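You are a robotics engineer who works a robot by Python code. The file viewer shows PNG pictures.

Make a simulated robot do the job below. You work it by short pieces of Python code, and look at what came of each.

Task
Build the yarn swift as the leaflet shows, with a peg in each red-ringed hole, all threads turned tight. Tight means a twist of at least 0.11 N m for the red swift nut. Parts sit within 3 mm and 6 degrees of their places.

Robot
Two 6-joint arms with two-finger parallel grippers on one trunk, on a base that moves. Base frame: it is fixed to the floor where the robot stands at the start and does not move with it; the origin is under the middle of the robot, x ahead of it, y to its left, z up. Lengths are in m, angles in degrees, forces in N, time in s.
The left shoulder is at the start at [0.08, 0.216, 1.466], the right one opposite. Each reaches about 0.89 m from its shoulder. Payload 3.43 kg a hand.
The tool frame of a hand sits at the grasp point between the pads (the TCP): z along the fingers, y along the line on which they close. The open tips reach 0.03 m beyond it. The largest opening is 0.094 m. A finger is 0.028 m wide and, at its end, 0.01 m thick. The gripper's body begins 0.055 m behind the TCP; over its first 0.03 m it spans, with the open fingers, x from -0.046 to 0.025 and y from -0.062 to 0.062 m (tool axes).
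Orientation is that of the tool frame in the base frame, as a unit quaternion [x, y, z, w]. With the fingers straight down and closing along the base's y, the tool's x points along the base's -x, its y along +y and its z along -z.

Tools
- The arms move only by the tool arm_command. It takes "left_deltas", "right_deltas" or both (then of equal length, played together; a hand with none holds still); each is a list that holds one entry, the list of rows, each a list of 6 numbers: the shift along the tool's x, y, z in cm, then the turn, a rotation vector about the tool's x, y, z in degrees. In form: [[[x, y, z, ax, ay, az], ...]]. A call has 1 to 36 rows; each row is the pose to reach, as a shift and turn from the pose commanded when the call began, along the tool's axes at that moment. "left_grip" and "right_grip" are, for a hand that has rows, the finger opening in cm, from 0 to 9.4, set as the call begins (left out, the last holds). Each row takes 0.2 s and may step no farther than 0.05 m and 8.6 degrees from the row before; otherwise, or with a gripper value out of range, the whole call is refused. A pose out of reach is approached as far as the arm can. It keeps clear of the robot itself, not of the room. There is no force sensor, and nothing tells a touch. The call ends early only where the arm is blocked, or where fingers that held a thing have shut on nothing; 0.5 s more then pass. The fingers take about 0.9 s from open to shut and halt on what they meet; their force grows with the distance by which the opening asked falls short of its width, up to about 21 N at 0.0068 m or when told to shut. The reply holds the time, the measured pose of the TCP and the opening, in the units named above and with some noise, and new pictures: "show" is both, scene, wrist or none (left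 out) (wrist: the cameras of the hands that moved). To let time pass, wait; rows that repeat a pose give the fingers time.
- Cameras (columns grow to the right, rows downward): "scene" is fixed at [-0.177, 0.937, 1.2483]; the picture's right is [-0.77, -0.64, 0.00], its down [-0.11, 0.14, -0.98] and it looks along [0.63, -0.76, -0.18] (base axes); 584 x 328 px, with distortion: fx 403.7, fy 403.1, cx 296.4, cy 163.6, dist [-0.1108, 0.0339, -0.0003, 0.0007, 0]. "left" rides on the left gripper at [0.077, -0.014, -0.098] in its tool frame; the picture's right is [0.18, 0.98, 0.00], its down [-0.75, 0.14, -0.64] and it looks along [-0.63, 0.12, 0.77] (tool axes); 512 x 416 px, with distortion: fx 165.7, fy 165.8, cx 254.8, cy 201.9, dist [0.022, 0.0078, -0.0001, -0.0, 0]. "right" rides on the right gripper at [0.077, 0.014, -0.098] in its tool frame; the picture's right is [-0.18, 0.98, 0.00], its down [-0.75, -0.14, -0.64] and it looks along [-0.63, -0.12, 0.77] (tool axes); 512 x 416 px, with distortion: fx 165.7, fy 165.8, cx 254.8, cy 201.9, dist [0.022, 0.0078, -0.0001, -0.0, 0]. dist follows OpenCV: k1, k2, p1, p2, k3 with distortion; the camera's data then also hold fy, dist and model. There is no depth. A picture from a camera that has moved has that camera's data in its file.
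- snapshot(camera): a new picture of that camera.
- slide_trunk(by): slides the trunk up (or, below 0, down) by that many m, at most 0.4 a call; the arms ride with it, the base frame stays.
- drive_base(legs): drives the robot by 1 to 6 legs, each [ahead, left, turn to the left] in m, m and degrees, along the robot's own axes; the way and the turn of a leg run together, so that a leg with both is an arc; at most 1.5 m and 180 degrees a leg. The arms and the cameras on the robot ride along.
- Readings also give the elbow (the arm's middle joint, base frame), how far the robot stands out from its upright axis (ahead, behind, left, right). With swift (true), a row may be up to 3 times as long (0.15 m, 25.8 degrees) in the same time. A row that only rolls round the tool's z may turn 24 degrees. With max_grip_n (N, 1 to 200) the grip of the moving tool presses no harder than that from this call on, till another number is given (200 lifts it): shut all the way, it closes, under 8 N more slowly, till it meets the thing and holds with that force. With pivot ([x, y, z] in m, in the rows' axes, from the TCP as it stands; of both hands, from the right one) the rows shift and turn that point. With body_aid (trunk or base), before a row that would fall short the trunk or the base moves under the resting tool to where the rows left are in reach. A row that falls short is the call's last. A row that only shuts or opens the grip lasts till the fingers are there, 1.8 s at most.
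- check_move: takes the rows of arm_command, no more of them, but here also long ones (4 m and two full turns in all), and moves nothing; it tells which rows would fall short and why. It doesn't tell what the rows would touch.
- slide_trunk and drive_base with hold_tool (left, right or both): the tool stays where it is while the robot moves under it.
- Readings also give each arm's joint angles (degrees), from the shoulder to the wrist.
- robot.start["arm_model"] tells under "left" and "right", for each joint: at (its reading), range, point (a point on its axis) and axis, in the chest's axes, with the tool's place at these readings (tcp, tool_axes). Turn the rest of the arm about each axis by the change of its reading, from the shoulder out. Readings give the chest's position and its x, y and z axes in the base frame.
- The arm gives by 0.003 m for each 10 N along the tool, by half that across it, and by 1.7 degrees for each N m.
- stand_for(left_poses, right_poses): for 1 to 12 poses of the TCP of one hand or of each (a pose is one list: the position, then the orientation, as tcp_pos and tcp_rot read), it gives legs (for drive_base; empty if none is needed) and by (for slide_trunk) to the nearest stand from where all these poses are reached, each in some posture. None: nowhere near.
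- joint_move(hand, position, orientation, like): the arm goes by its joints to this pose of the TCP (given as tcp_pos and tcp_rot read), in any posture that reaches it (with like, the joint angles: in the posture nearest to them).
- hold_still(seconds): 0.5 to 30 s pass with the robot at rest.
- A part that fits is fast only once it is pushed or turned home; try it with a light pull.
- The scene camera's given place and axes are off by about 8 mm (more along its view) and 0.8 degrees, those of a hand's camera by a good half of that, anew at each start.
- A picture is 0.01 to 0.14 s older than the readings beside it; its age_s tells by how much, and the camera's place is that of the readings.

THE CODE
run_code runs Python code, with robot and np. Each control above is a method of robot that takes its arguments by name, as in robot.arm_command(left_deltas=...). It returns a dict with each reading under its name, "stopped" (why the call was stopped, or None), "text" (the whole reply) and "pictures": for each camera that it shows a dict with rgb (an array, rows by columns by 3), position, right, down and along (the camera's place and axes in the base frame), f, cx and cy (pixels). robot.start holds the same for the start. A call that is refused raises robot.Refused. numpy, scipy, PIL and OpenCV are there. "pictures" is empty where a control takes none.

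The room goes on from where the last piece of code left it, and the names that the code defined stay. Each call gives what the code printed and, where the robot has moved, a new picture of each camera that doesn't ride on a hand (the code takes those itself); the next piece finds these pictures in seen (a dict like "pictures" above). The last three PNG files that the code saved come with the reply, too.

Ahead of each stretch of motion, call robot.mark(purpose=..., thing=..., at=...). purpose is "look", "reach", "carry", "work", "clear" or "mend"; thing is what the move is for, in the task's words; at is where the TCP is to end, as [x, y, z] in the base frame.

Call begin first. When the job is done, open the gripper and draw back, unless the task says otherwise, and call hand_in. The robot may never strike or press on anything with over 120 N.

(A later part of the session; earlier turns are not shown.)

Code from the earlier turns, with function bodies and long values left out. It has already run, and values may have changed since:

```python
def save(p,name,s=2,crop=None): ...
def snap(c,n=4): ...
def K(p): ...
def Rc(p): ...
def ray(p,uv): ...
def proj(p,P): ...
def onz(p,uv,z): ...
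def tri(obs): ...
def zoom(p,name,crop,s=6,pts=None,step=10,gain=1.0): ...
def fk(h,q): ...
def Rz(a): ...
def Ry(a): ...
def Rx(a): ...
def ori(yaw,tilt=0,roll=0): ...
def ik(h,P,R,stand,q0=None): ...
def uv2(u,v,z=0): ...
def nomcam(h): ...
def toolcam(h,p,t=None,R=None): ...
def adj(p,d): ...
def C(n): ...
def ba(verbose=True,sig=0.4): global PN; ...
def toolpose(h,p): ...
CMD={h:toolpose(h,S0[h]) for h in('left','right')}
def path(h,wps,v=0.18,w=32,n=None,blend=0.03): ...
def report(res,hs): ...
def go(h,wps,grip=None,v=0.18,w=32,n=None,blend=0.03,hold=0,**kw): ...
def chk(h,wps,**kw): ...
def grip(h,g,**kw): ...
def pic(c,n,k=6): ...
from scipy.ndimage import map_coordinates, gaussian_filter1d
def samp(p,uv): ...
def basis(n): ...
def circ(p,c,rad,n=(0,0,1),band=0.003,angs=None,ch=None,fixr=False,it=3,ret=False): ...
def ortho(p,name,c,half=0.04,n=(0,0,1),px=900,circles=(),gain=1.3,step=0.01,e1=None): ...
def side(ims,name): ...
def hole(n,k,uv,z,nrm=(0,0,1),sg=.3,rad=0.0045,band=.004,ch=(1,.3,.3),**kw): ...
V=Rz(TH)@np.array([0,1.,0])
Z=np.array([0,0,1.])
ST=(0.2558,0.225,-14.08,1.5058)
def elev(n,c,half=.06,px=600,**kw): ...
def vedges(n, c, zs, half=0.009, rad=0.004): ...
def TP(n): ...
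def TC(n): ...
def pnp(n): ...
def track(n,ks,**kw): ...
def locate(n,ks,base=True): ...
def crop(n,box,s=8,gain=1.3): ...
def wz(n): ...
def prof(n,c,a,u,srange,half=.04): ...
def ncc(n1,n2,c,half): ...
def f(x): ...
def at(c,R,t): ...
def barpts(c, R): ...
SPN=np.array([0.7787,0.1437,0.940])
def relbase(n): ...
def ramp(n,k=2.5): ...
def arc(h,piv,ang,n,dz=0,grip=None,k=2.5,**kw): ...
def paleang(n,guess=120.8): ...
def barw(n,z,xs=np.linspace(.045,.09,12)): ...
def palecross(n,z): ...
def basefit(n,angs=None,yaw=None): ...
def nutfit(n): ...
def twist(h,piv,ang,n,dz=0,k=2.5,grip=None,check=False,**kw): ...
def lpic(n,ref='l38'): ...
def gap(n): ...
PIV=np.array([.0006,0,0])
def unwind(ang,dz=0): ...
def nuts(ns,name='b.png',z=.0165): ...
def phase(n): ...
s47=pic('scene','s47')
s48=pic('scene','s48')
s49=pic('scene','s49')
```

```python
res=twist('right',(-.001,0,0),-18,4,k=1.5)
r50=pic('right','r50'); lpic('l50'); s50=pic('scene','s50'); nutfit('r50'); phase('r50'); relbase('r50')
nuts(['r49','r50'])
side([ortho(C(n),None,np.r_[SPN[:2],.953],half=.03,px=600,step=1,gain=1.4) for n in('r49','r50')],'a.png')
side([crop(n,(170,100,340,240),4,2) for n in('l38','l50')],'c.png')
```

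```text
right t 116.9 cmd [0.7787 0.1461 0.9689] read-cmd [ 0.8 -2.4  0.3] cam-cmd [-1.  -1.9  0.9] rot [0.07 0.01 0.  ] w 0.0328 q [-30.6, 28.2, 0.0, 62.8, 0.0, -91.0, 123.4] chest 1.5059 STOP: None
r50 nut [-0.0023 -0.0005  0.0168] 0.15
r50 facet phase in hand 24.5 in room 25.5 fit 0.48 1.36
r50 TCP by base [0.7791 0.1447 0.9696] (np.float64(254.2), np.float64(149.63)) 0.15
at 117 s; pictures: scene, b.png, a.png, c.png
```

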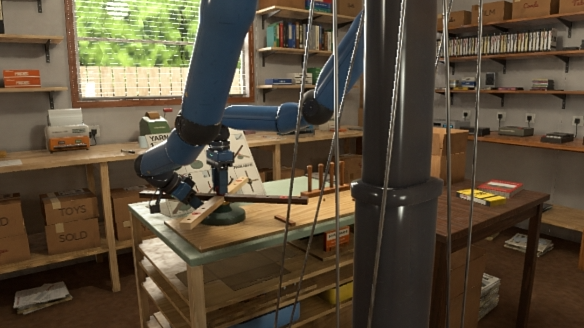

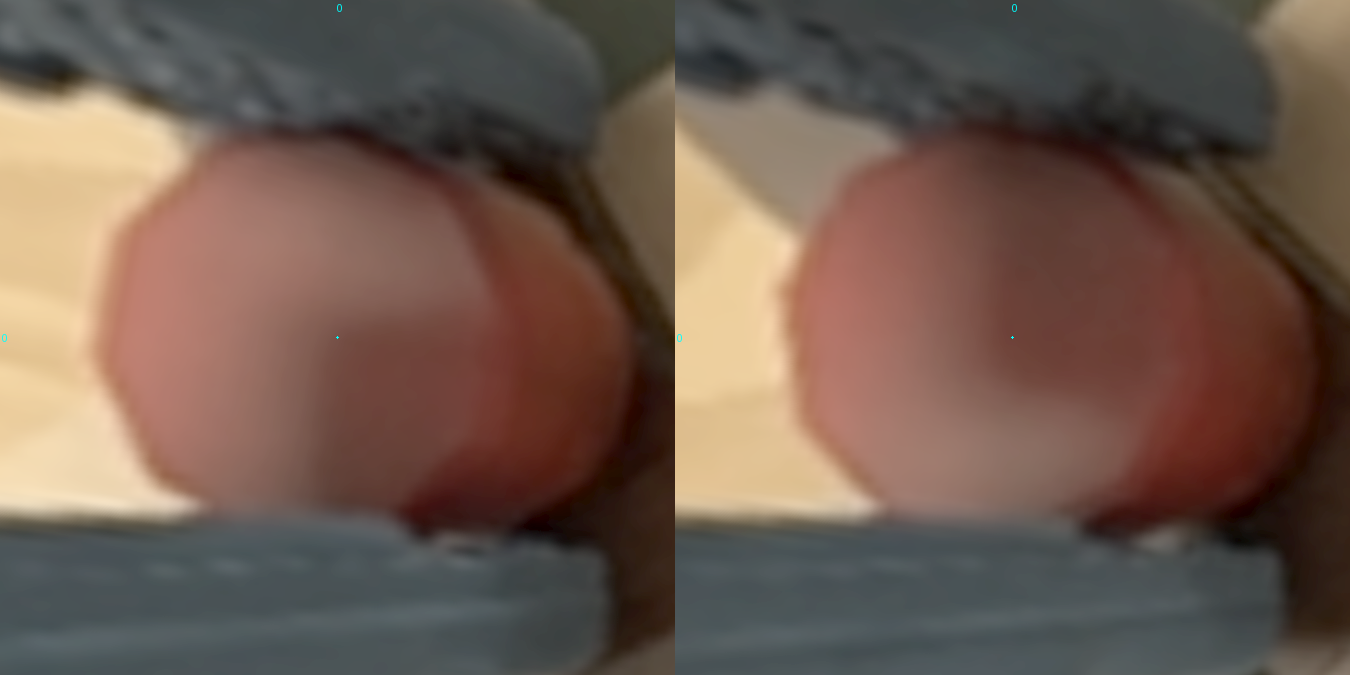

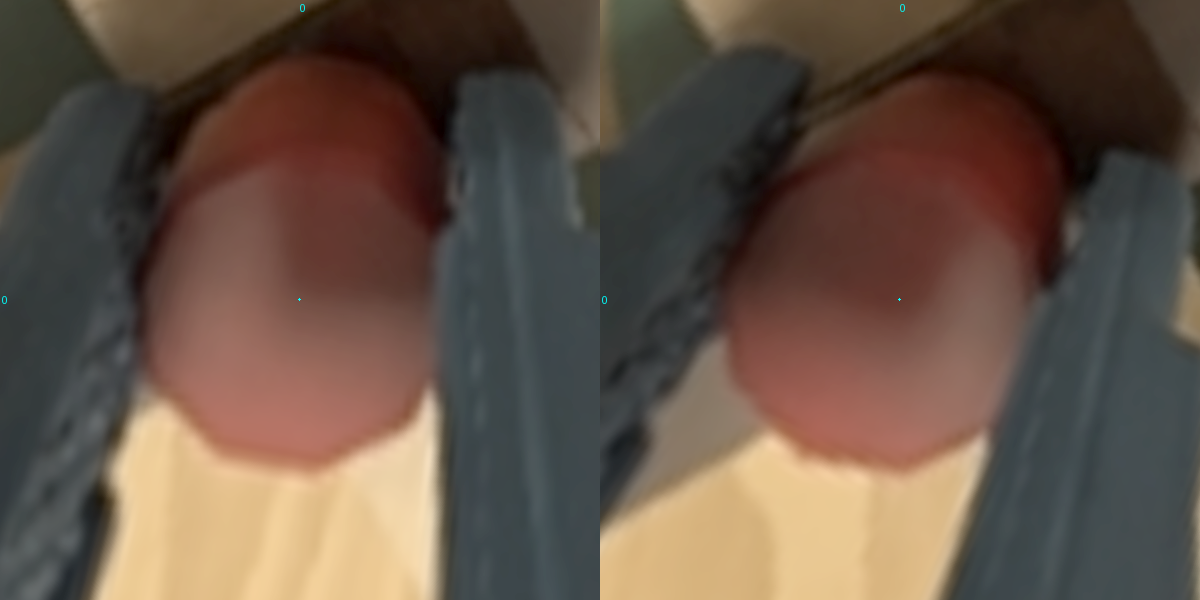

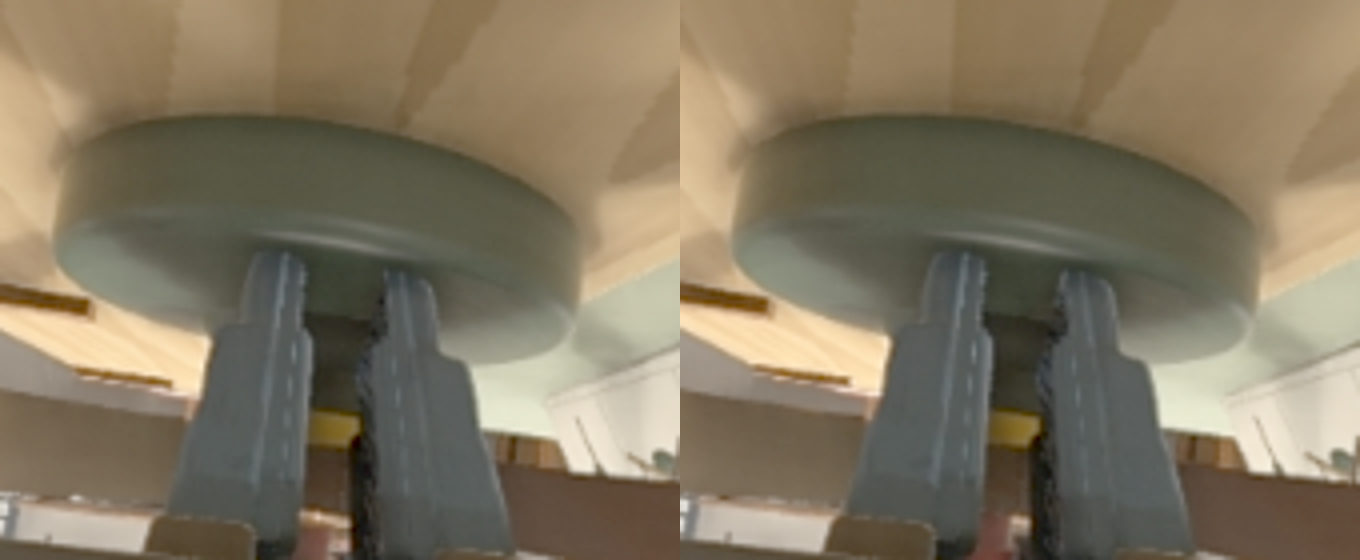

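```python
def pegline(n,c,zs,rad=.007):
    p=C(n); c=np.array(c,float); e=np.cross(Z,p['position']-c); e/=np.linalg.norm(e); D=np.linalg.norm((p['position']-c)[:2]); ra=rad/np.sqrt(1-(rad/D)**2); xs=np.linspace(-.016,.016,321); g=0
    for z in zs:
        v=samp(p,proj(p,np.r_[c[:2],z]+xs[:,None]*e)); g=g+np.linalg.norm(gaussian_filter1d(v,5,axis=0,order=1,mode='nearest'),axis=1)**.6
    a=xs[np.argmax(g*(abs(xs+ra)<.004))]; b=xs[np.argmax(g*(abs(xs-ra)<.004))]
    print(n,np.round(e,2),'off',round((a+b)/2*1e3,1),'width',round((b-a)*1e3,1),'exp',round(2e3*ra,1)); return e,(a+b)/2
PG=[np.array([0.7255,-0.2445,0.934])-i*0.055*V for i in range(4)]
for n,i,zs in(('r4',0,np.linspace(.89,.93,12)),('r31',0,np.linspace(.92,.95,12)),('r30',0,np.linspace(.925,.945,12)),('r31',1,np.linspace(.92,.95,12)),('r4',2,np.linspace(.9,.945,12)),('r4',3,np.linspace(.9,.945,12)),('s0',0,np.linspace(.88,.91,12)),('s0',1,np.linspace(.88,.90,12)),('s0',2,np.linspace(.88,.90,12))):
    pegline(n,PG[i],zs)
robot.mark(purpose='clear',thing='red swift nut',at=[0.779,0.146,1.02])
res=grip('right',4.2,max_grip_n=200)
r51=pic('right','r51'); phase('r51'); nutfit('r51')
GT=np.array([0,0,.012]); RG=ori(-22,45); hd=Rz(-22)[:,0]
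robot.mark(purpose='reach',thing='peg',at=list(at(PG[0],RG,GT)[0]))
c=CMD['right'][0]
wps=[(c+[0,0,.05],None),((0.70,-0.10,1.005),ori(-45,30)),at(PG[0]-.055*hd+[0,0,.025],RG,GT)]
chk('right',wps,v=.2,w=38)
res=go('right',wps,v=.2,w=38,blend=.025)
r52=pic('right','r52'); lpic('l52'); s52=pic('scene','s52')
pegline('r52',PG[0],np.linspace(.885,.91,12));pegline('r52',PG[0],np.linspace(.915,.935,12))
zoom(r52,'b.png',(0,0,512,300),2.6,step=20,pts=proj(r52,[p_+[0,0,dz] for p_ in PG for dz in(-.066,0,.035)]))
zoom(s52,'c.png',(130,130,360,250),6,pts=proj(s52,barpts(np.r_[SPN[:2],.92],ori(30.85))))
```

```text
r4 [-0.05 -1.    0.  ] off 0.8 width 15.3 exp 14.0
r31 [ 1.    0.02 -0.  ] off -2.0 width 15.8 exp 14.4
r30 [ 1.  0. -0.] off -1.2 width 16.9 exp 14.5
r31 [-0.84  0.54  0.  ] off -1.0 width 20.2 exp 14.5
r4 [-0.61 -0.79  0.  ] off 0.8 width 15.3 exp 14.0
r4 [-0.78 -0.62  0.  ] off 0.9 width 15.4 exp 14.0
s0 [-0.79 -0.61  0.  ] off 1.3 width 15.1 exp 14.0
s0 [-0.81 -0.59  0.  ] off 0.9 width 15.5 exp 14.0
s0 [-0.83 -0.56  0.  ] off 0.7 width 11.9 exp 14.0
right t 117.7 cmd [0.7787 0.1461 0.9689] read-cmd [ 0.6 -2.   0.9] cam-cmd [ 1.  -2.2  0.7] rot [ 0.04 -0.13 -0.16] w 0.0418 q [-30.6, 28.4, 0.0, 62.6, 0.0, -91.0, 123.7] chest 1.5059 STOP: None
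r51 facet phase in hand 25.5 in room 26.3 fit 0.36 1.25
r51 nut [-0.0021 -0.0009  0.0168] 0.18
16 every row is in reach
right t 121.4 cmd [ 0.6666 -0.2207  0.9675] read-cmd [-2.7 -0.3 -0.4] cam-cmd [-0.7  0.3 -0.8] rot [-0.06 -0.35 -0.14] w 0.0418 q [18.6, -8.8, 0.0, 99.7, 10.3, -46.6, -14.5] chest 1.506 STOP: None
r52 [-0.45 -0.89  0.  ] off 0.8 width 15.1 exp 14.0
r52 [-0.45 -0.89  0.  ] off 0.8 width 15.3 exp 14.0
at 121 s; pictures: scene, b.png, c.png
```

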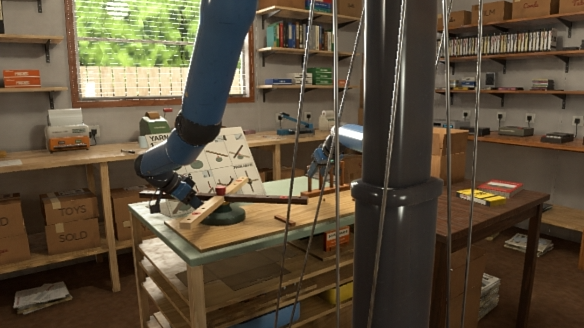

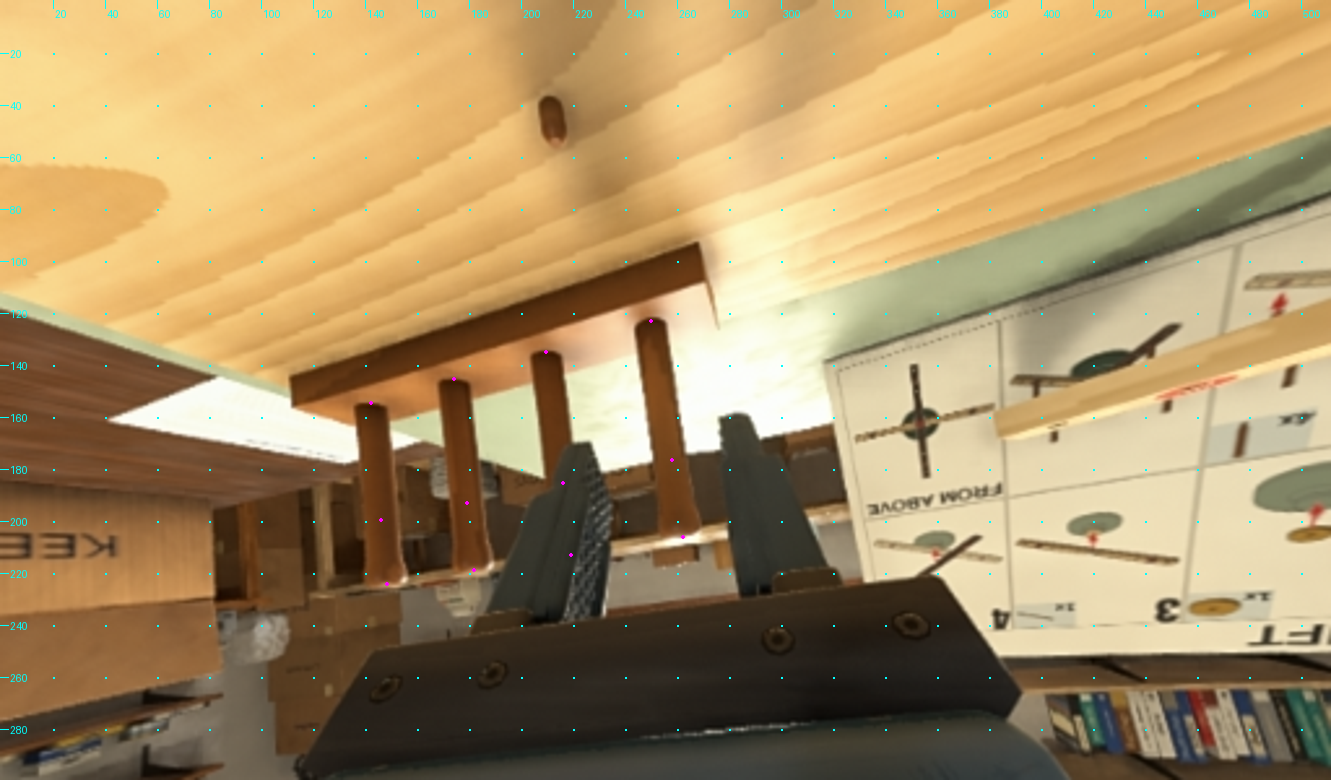

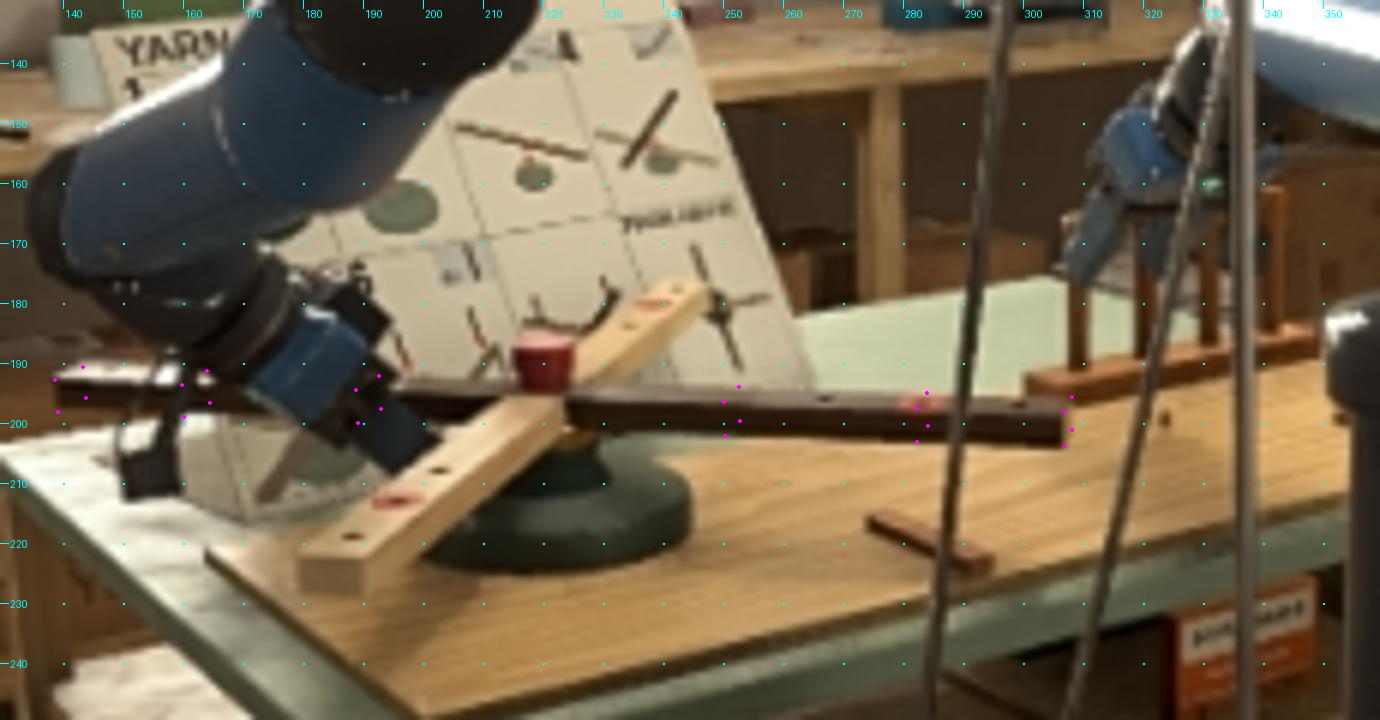

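```python
PG=[np.array([0.7243,-0.2449,0.932])-i*0.055*V for i in range(4)]
def off(n): return TP(n)[0]-CMD['right'][0]
e0=off('r52'); print(e0)
res=go('right',[at(PG[0]-e0,RG,GT)],grip=3.0,v=.07)
r53=pic('right','r53')
pegline('r53',PG[0],np.linspace(.878,.895,12),.0075);pegline('r53',PG[0],np.linspace(.895,.915,12),.0075)
for i in(1,2,3): pegline('r53',PG[i],np.linspace(.878,.91,12),.0075)
res=grip('right',0)
r54=pic('right','r54')
pegline('r54',PG[0],np.linspace(.878,.895,12),.0075);pegline('r54',PG[0],np.linspace(.895,.912,12),.0075)
for i in(1,2,3): pegline('r54',PG[i],np.linspace(.878,.91,12),.0075)
side([elev(n,PG[0]-[0,0,.022],.07,px=650) for n in('r53','r54')],'a.png')
```

```text
[-0.0007  0.0003 -0.0008]
right t 123.0 cmd [ 0.7171 -0.242   0.9413] read-cmd [-1.2 -0.1 -0.3] cam-cmd [-1.6 -0.2  1.1] rot [ 0.01 -0.5  -0.14] w 0.0296 q [17.1, 0.3, 0.0, 85.7, 9.8, -41.4, -13.6] chest 1.506 STOP: None
r53 [-0.48 -0.88  0.  ] off 0.4 width 15.3 exp 15.0
r53 [-0.48 -0.88  0.  ] off 0.4 width 15.2 exp 15.0
r53 [-0.74 -0.67  0.  ] off -0.3 width 15.3 exp 15.0
r53 [-0.88 -0.48  0.  ] off -0.6 width 15.4 exp 15.0
r53 [-0.94 -0.33  0.  ] off -0.7 width 15.7 exp 15.0
right t 123.8 cmd [ 0.7171 -0.242   0.9413] read-cmd [-0.7  0.6  1.2] cam-cmd [-0.6  0.9  1. ] rot [-0.36 -0.04 -0.24] w 0.0188 q [16.8, 0.3, 0.0, 85.8, 8.9, -41.6, -13.1] chest 1.5059 STOP: None
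r54 [-0.49 -0.87  0.  ] off -0.4 width 15.1 exp 15.0
r54 [-0.49 -0.87  0.  ] off -0.6 width 15.1 exp 15.0
r54 [-0.75 -0.66  0.  ] off -1.2 width 15.2 exp 15.0
r54 [-0.88 -0.47  0.  ] off -1.5 width 15.4 exp 15.0
r54 [-0.95 -0.33  0.  ] off -1.6 width 15.7 exp 15.0
at 124 s; pictures: scene, a.png
```

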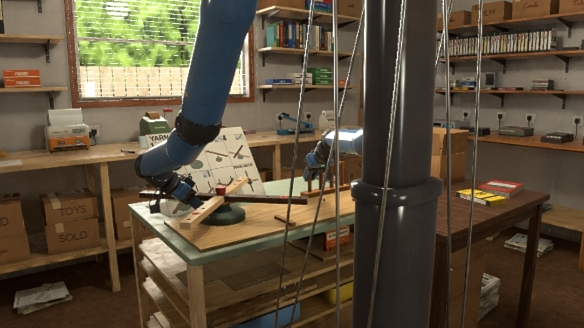

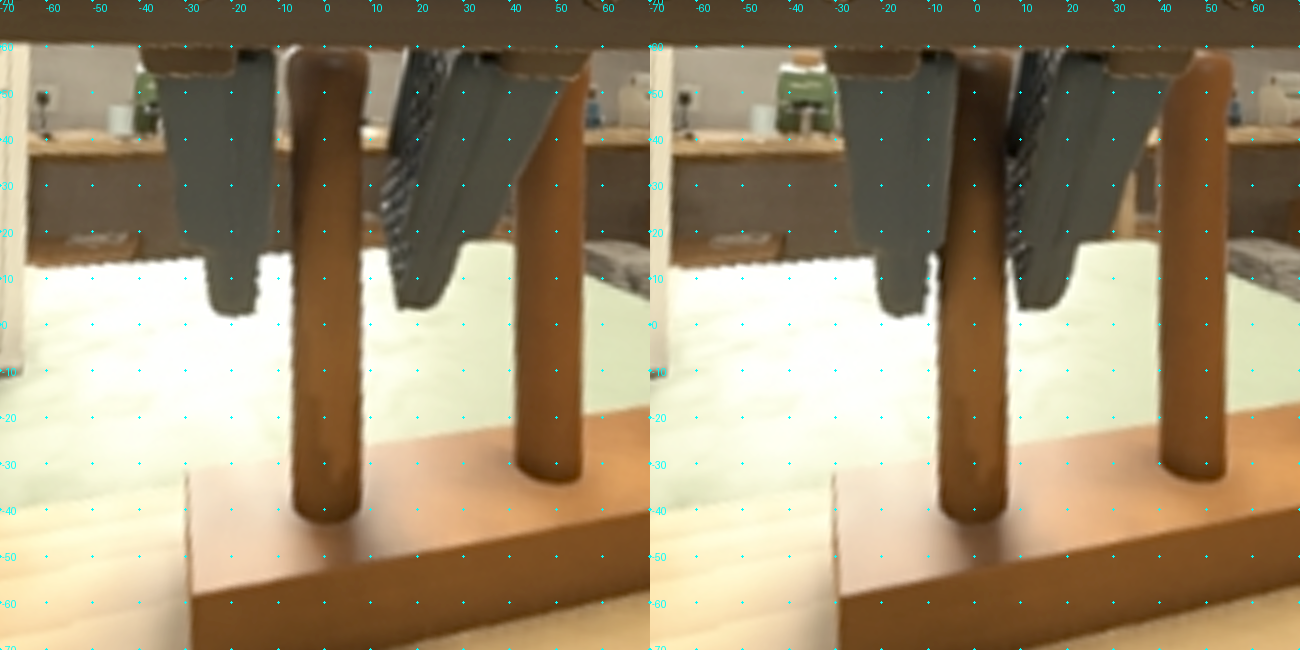

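```python
robot.mark(purpose='carry',thing='peg',at=[0.873,-0.028,1.0])
res=go('right',[(CMD['right'][0]+[0,0,.035],None)],v=.06)
r55=pic('right','r55'); s55=pic('scene','s55')
P,R=TP('r54'); pt54=R.T@(PG[0]+[.0012,0,0]-P); print(pt54,R.T@Z)
P,R=TP('r55'); X=P+R@pt54
side([elev('r55',X-[0,0,.03],.07,px=700),elev('r55',X-[0,0,.075],.035,px=700,step=.005)],'a.png')
side([elev('s55',X-[0,0,.03],.08,px=800,gain=1.6)],'b.png')
```

```text
right t 125.2 cmd [ 0.7171 -0.242   0.9763] read-cmd [-1.2  0.4  0.5] cam-cmd [-0.8  1.4  0.5] rot [-0.32 -0.12 -0.2 ] w 0.0188 q [16.8, -0.3, 0.0, 92.7, 8.0, -47.8, -11.7] chest 1.5059 STOP: None
[0.0004 0.     0.0142] [-0.7092 -0.0056 -0.705 ]
at 125 s; pictures: scene, a.png, b.png
```

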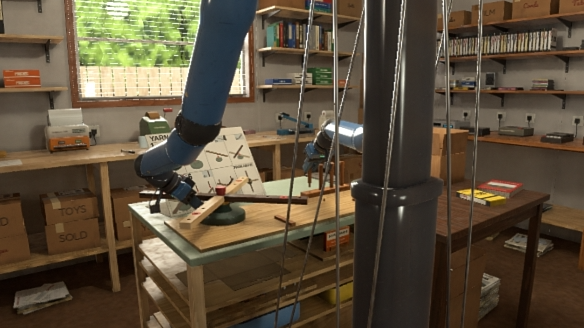

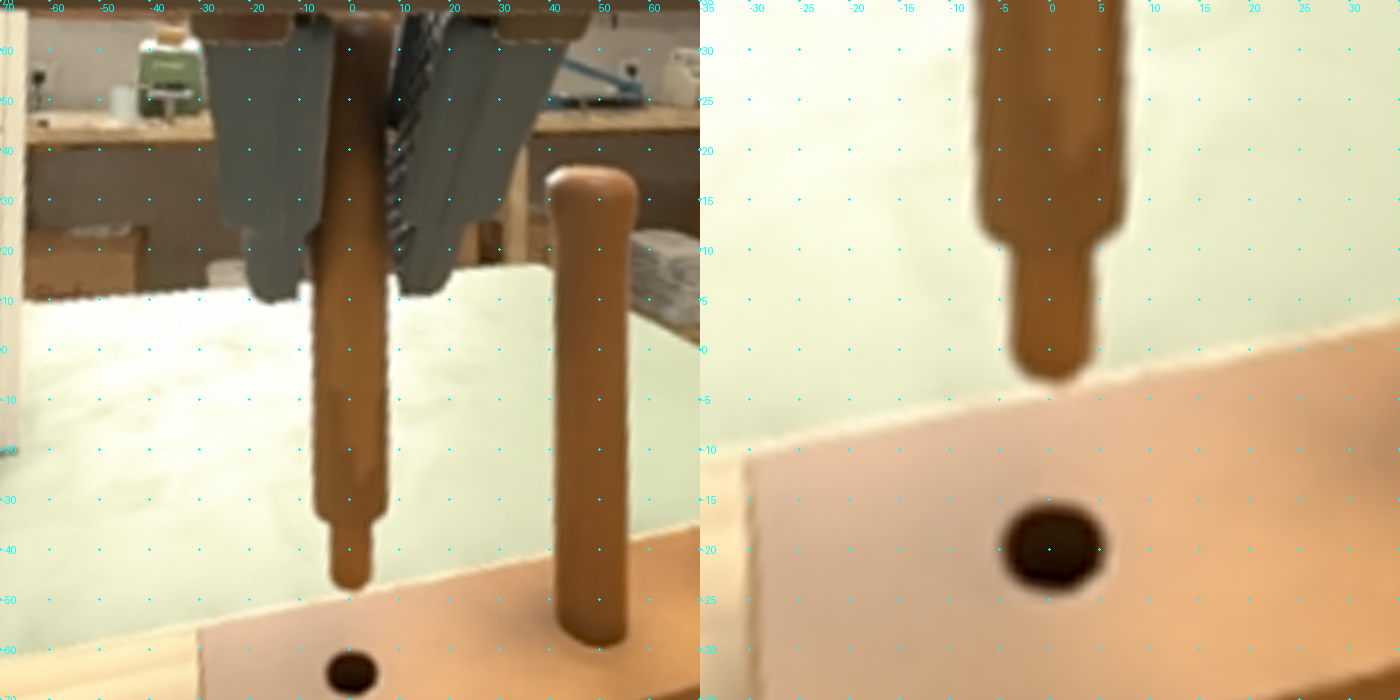

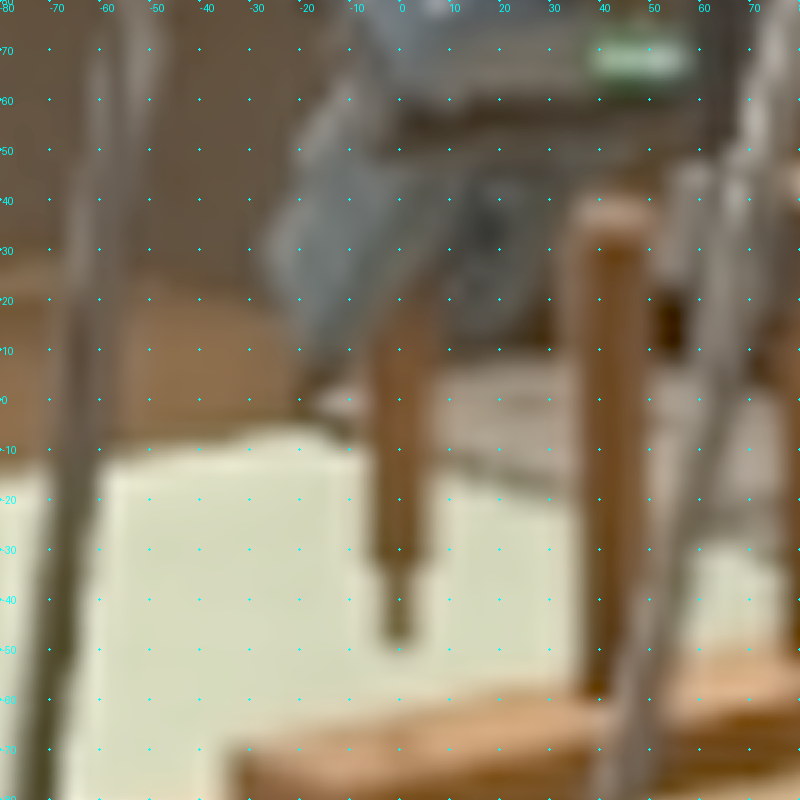

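```python
def rackfit(n,idx):
    A=[];b=[]
    for i in idx:
        e,m=pegline(n,PG[i],np.linspace(.878,.908,14),.0075); A.append(e[:2]);b.append(m)
    x=np.linalg.lstsq(np.array(A),np.array(b),rcond=None)[0]; print(n,'rack shift',x*1e3,(np.array(A)@x-b)*1e3); return np.r_[x,0]
x54=rackfit('r54',range(4)); P,R=TP('r54'); TIP=R.T@(PG[0]+x54-[0,0,.077]-P); PAX=R.T@Z; print(TIP,PAX)
x53=rackfit('r53',range(4)); P,R=TP('r53'); print(R.T@(PG[0]+x53-[0,0,.077]-P))
RV=ori(0,45)
def VC(n):
    t=TC(n); q=dict(t)
    for k in('position','right','down','along'): q[k]=RV@t[k]
    return q
def tipview(ns,name='a.png',half=.025):
    c=RV@TIP+[0,0,.005]; ims=[]
    for n in ns:
        p=VC(n); ims.append(ortho(p,None,c,n=np.r_[(p['position']-c)[:2],0],e1=np.cross(Z,p['position']-c),half=half,px=min(650,1350//len(ns)),step=.005))
    side(ims,name)
CA=30.8
HOLE={k:np.r_[SPN[:2],.929]+.1997*Rz(CA+a)[:,0] for k,a in dict(A=0,D=90,C=180,B=270).items()}
RH=ori(12,45); print(ik('right',*at(HOLE['B'],RH,TIP),ST))
P,R=CMD['right']; t0=P+R@TIP
wps=[at(np.r_[t0[:2]+[.002,.012],.955],R,TIP),at(HOLE['B']+[-.012,-.016,.025],RH,TIP),at(HOLE['B']+[0,0,.008],RH,TIP)]
chk('right',wps,v=.16,blend=.02)
res=go('right',wps,v=.16,blend=.02)
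r56=pic('right','r56'); s56=pic('scene','s56'); lpic('l56')
tipview(['r54','r55','r56'])
zoom(r56,'b.png',(0,0,512,300),2.6,step=20,pts=proj(r56,[HOLE['B']]))
side([elev('s56',HOLE['B']+[0,0,.02],.06,px=800,gain=1.2)],'c.png')
```

```text
r54 [-0.49 -0.87  0.  ] off -0.4 width 15.1 exp 15.0
r54 [-0.75 -0.66  0.  ] off -1.2 width 15.2 exp 15.0
r54 [-0.88 -0.47  0.  ] off -1.4 width 15.3 exp 15.0
r54 [-0.95 -0.33  0.  ] off -1.6 width 15.7 exp 15.0
r54 rack shift [ 1.8639 -0.4568] [-0.0603  0.0999  0.0158 -0.063 ]
[0.0545 0.0003 0.069 ] [-0.7092 -0.0056 -0.705 ]
r53 [-0.48 -0.88  0.  ] off 0.4 width 15.2 exp 15.0
r53 [-0.74 -0.67  0.  ] off -0.3 width 15.2 exp 15.0
r53 [-0.88 -0.48  0.  ] off -0.5 width 15.3 exp 15.0
r53 [-0.94 -0.33  0.  ] off -0.7 width 15.7 exp 15.0
r53 rack shift [ 1.2055 -1.0453] [-0.0545  0.1013 -0.0139 -0.0394]
[0.0548 0.0001 0.0689]
(array([ -7.,  15.,   0.,  80.,  17., -54., -24.]), 0.0, array([ 0.41, -0.02,  1.17]))
13 every row is in reach
right t 128.3 cmd [ 0.871  -0.0302  1.0243] read-cmd [-1.2 -1.2 -0.3] cam-cmd [-2.  -1.3 -0.1] rot [-0.22 -0.03 -0.26] w 0.0188 q [-6.9, 15.7, 0.0, 81.2, 16.1, -54.6, -23.2] chest 1.5059 STOP: None
at 128 s; pictures: scene, a.png, b.png, c.png
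```

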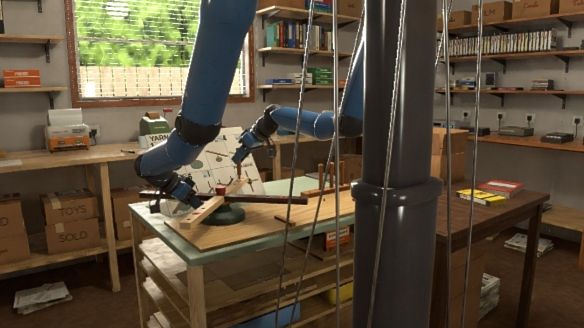

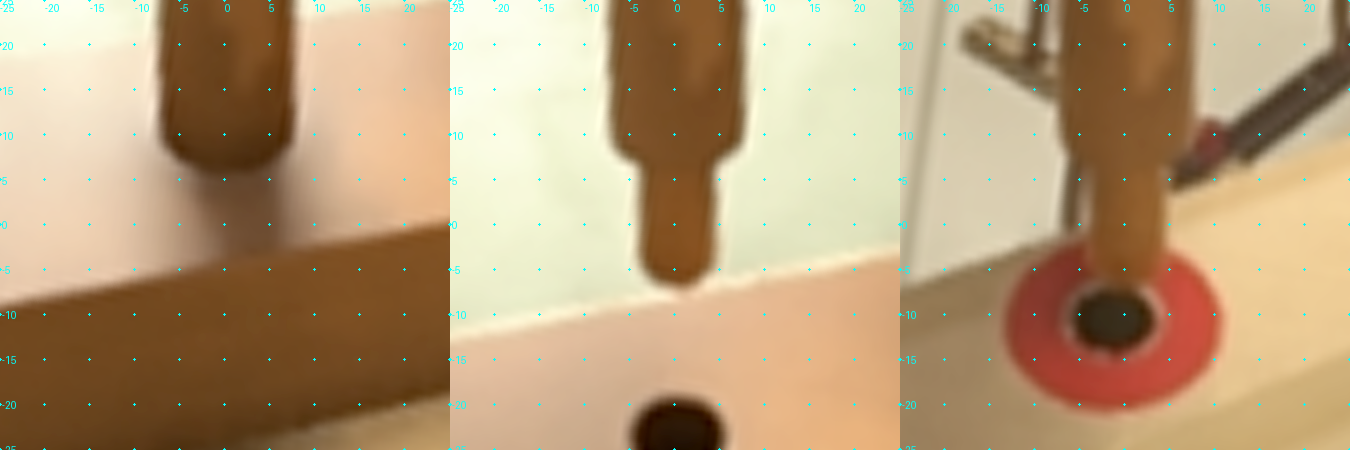

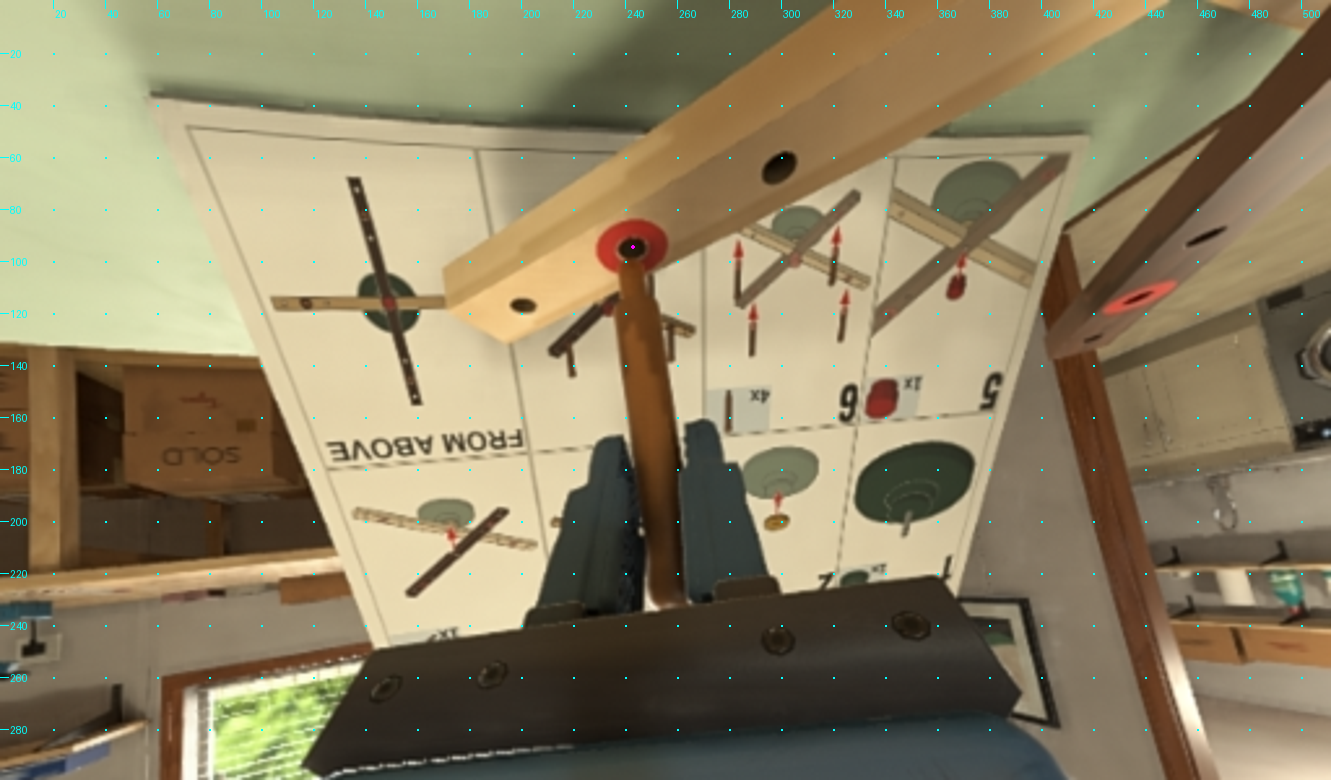

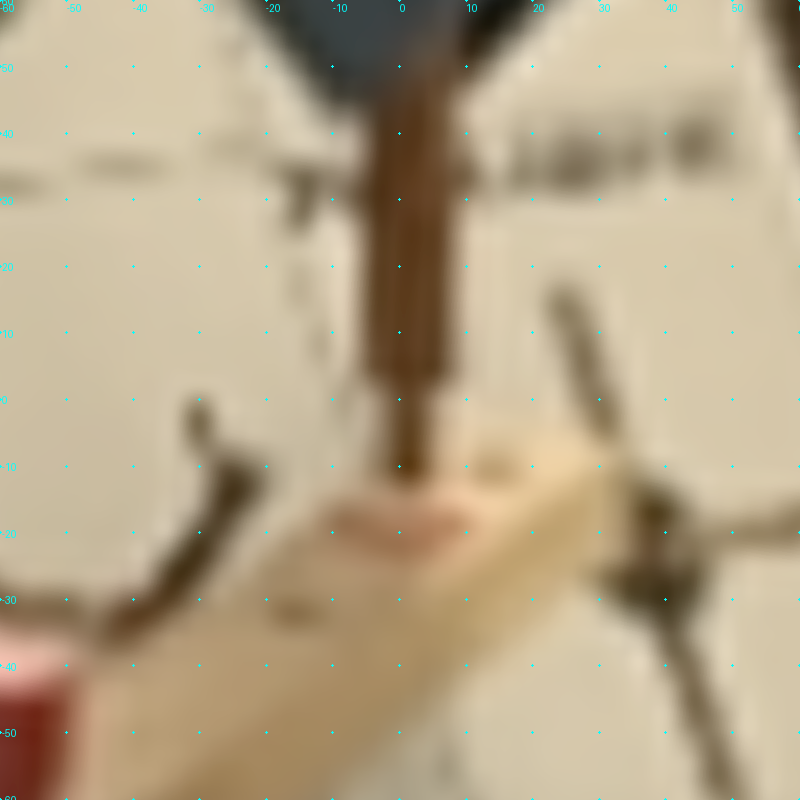

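```python
def holefit(n,k,use=(-1,0,1)):
    p=C(n); d=(HOLE[k]-np.r_[SPN[:2],.929]); d/=np.linalg.norm(d); H={}
    yaw=np.degrees(np.arctan2(*(p['position']-HOLE[k])[[1,0]]))
    for s_ in use:
        if s_: o=circ(p,HOLE[k]+.05*s_*d,.0047,band=.004,ch=(1,.3,.3),it=4)
        else:
            o=circ(p,HOLE[k],.012,band=.004,ch=(-.5,1,.3),angs=yaw+np.arange(-135,136,5),it=4); o2=circ(p,o[0],.0047,band=.0015,ch=(1,.3,.3),angs=yaw+np.arange(-125,126,6)); print('  inner',np.round((o2[0]-o[0])*1e3,2),o2[1],o2[3])
        H[s_]=o[0]; print('  ',s_,o[0],o[1],o[3])
    a,b=min(use),max(use); P,R=TP(n); tip=P+R@TIP
    kk=.05*(b-a)/np.linalg.norm(H[b]-H[a]) if b>a else 1; X=p['position']+(H[0]-p['position'])*kk
    print('scale',round(kk,4),'bar dir',np.degrees(np.arctan2(*(H[b]-H[a])[[1,0]]))%90,'hole-tip by height',np.round((H[0]-tip)*1e3,1),'by scale',np.round((X-tip)*1e3,1))
    return H[0]-tip,X-tip
TIP=np.array([.0546,-.0001,.069])
e1_,e2_=holefit('r56','B')
ortho(r56,'a.png',HOLE['B'],half=.07,px=900,circles=[.012])
```

```text
-1 [0.8561 0.0152 0.929 ] 0.00487 0.05
  inner [-0.33 -0.1   0.  ] 0.00461 0.09
   0 [ 0.8823 -0.028   0.929 ] 0.01237 0.05
   1 [ 0.9078 -0.0714  0.929 ] 0.00473 0.1
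scale 0.9922 bar dir 30.828316234197928 hole-tip by height [ 3.2  2.  -7.9] by scale [ 2.1  1.9 -7. ]
at 128 s; pictures: a.png
```

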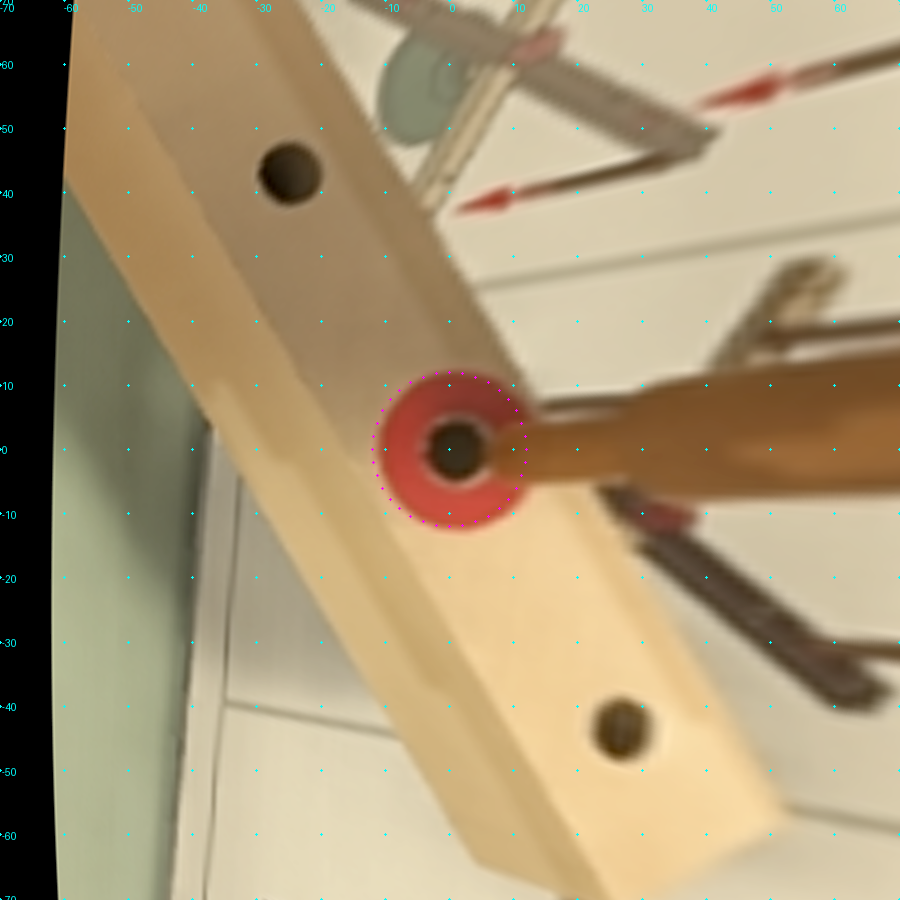

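```python
c=CMD['right'][0]+[.0018,.0018,0]
res=go('right',[(c+[0,0,-.003],None),(c+[0,0,-.013],None)],v=.018)
r57=pic('right','r57'); s57=pic('scene','s57'); lpic('l57')
holefit('r57','B')
tipview(['r56','r57'])
side([elev(n,HOLE['B']+[0,0,.02],.06,px=600,gain=1.2) for n in('s56','s57')],'c.png')
```

```text
right t 129.7 cmd [ 0.8728 -0.0284  1.0113] read-cmd [-0.8 -1.9 -0.2] cam-cmd [-1.3 -0.8  1.3] rot [-0.09 -0.03 -0.22] w 0.0188 q [-7.2, 16.0, 0.0, 78.5, 16.4, -52.2, -23.8] chest 1.5059 STOP: None
   -1 [0.857  0.0161 0.929 ] 0.00488 0.05
  inner [-0.49 -0.06  0.  ] 0.0045 0.08
   0 [ 0.8829 -0.027   0.929 ] 0.01233 0.05
   1 [ 0.908  -0.0702  0.929 ] 0.00471 0.09
scale 0.9971 bar dir 30.559218173509123 hole-tip by height [1.4 0.4 3.8] by scale [1.  0.3 4.1]
at 130 s; pictures: scene, a.png, c.png
```

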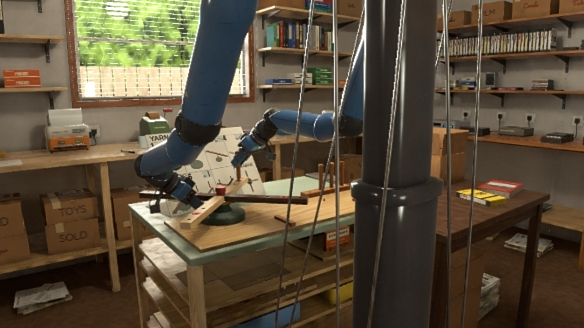

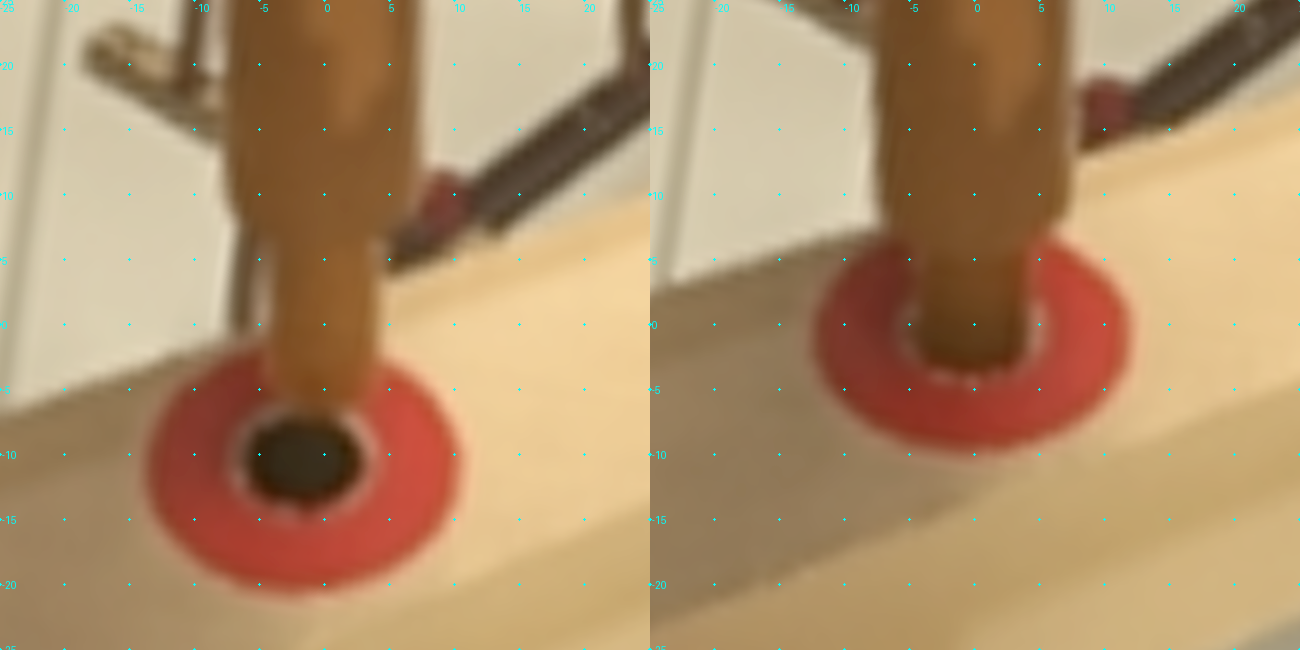

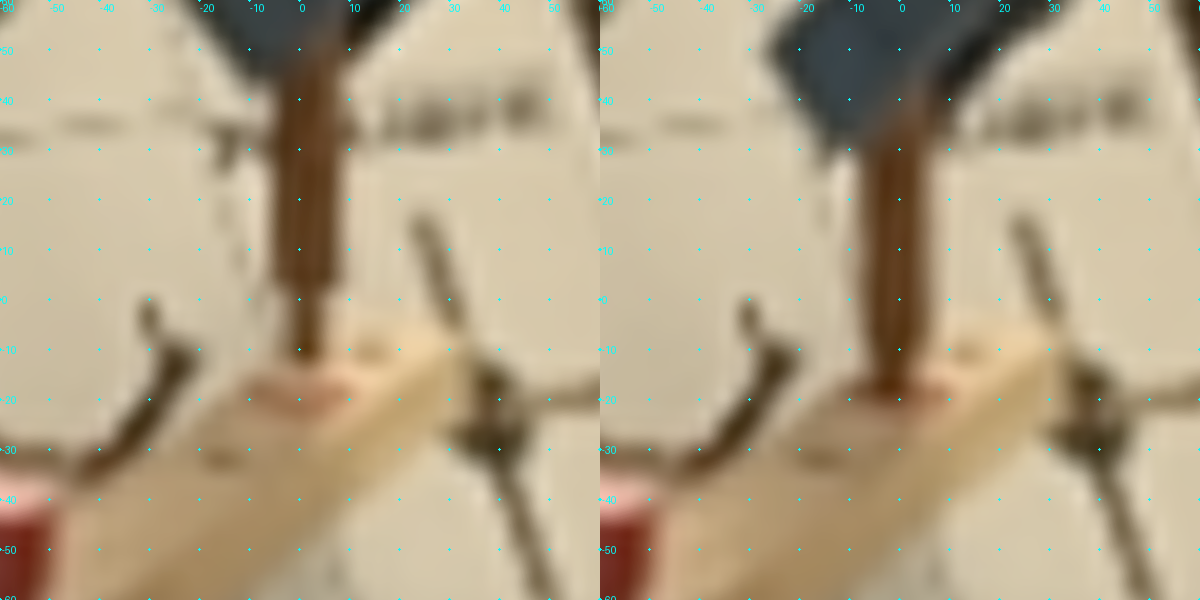

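```python
robot.mark(purpose='work',thing='peg',at=[0.873,-0.028,1.0])
res=go('right',[(CMD['right'][0]+[.0003,.0001,-.0135],None)],v=.02)
r58=pic('right','r58'); s58=pic('scene','s58'); lpic('l58')
holefit('r58','B')
tipview(['r57','r58'])
side([elev(n,HOLE['B']+[0,0,.02],.06,px=600,gain=1.2) for n in('s57','s58')],'c.png')
side([crop(n,(130,160,320,240),3.6) for n in('s57','s58')],'b.png')
```

```text
right t 131.3 cmd [ 0.8731 -0.0283  0.9978] read-cmd [-0.4 -0.9 -0.6] cam-cmd [0.4 0.2 1.9] rot [-0.24 -0.08 -0.35] w 0.0188 q [-7.4, 16.2, 0.0, 75.7, 16.8, -49.6, -24.5] chest 1.506 STOP: None
   -1 [0.8578 0.0156 0.929 ] 0.0047 0.05
  inner [-0.42  0.15  0.  ] 0.00728 0.17
   0 [ 0.8824 -0.0268  0.929 ] 0.01202 0.1
   1 [ 0.9055 -0.0684  0.929 ] 0.00448 0.1
scale 1.0349 bar dir 29.58132634842986 hole-tip by height [-1.1 -0.3 16.6] by scale [ 3.6  0.1 13.6]
at 131 s; pictures: scene, a.png, c.png, b.png
```

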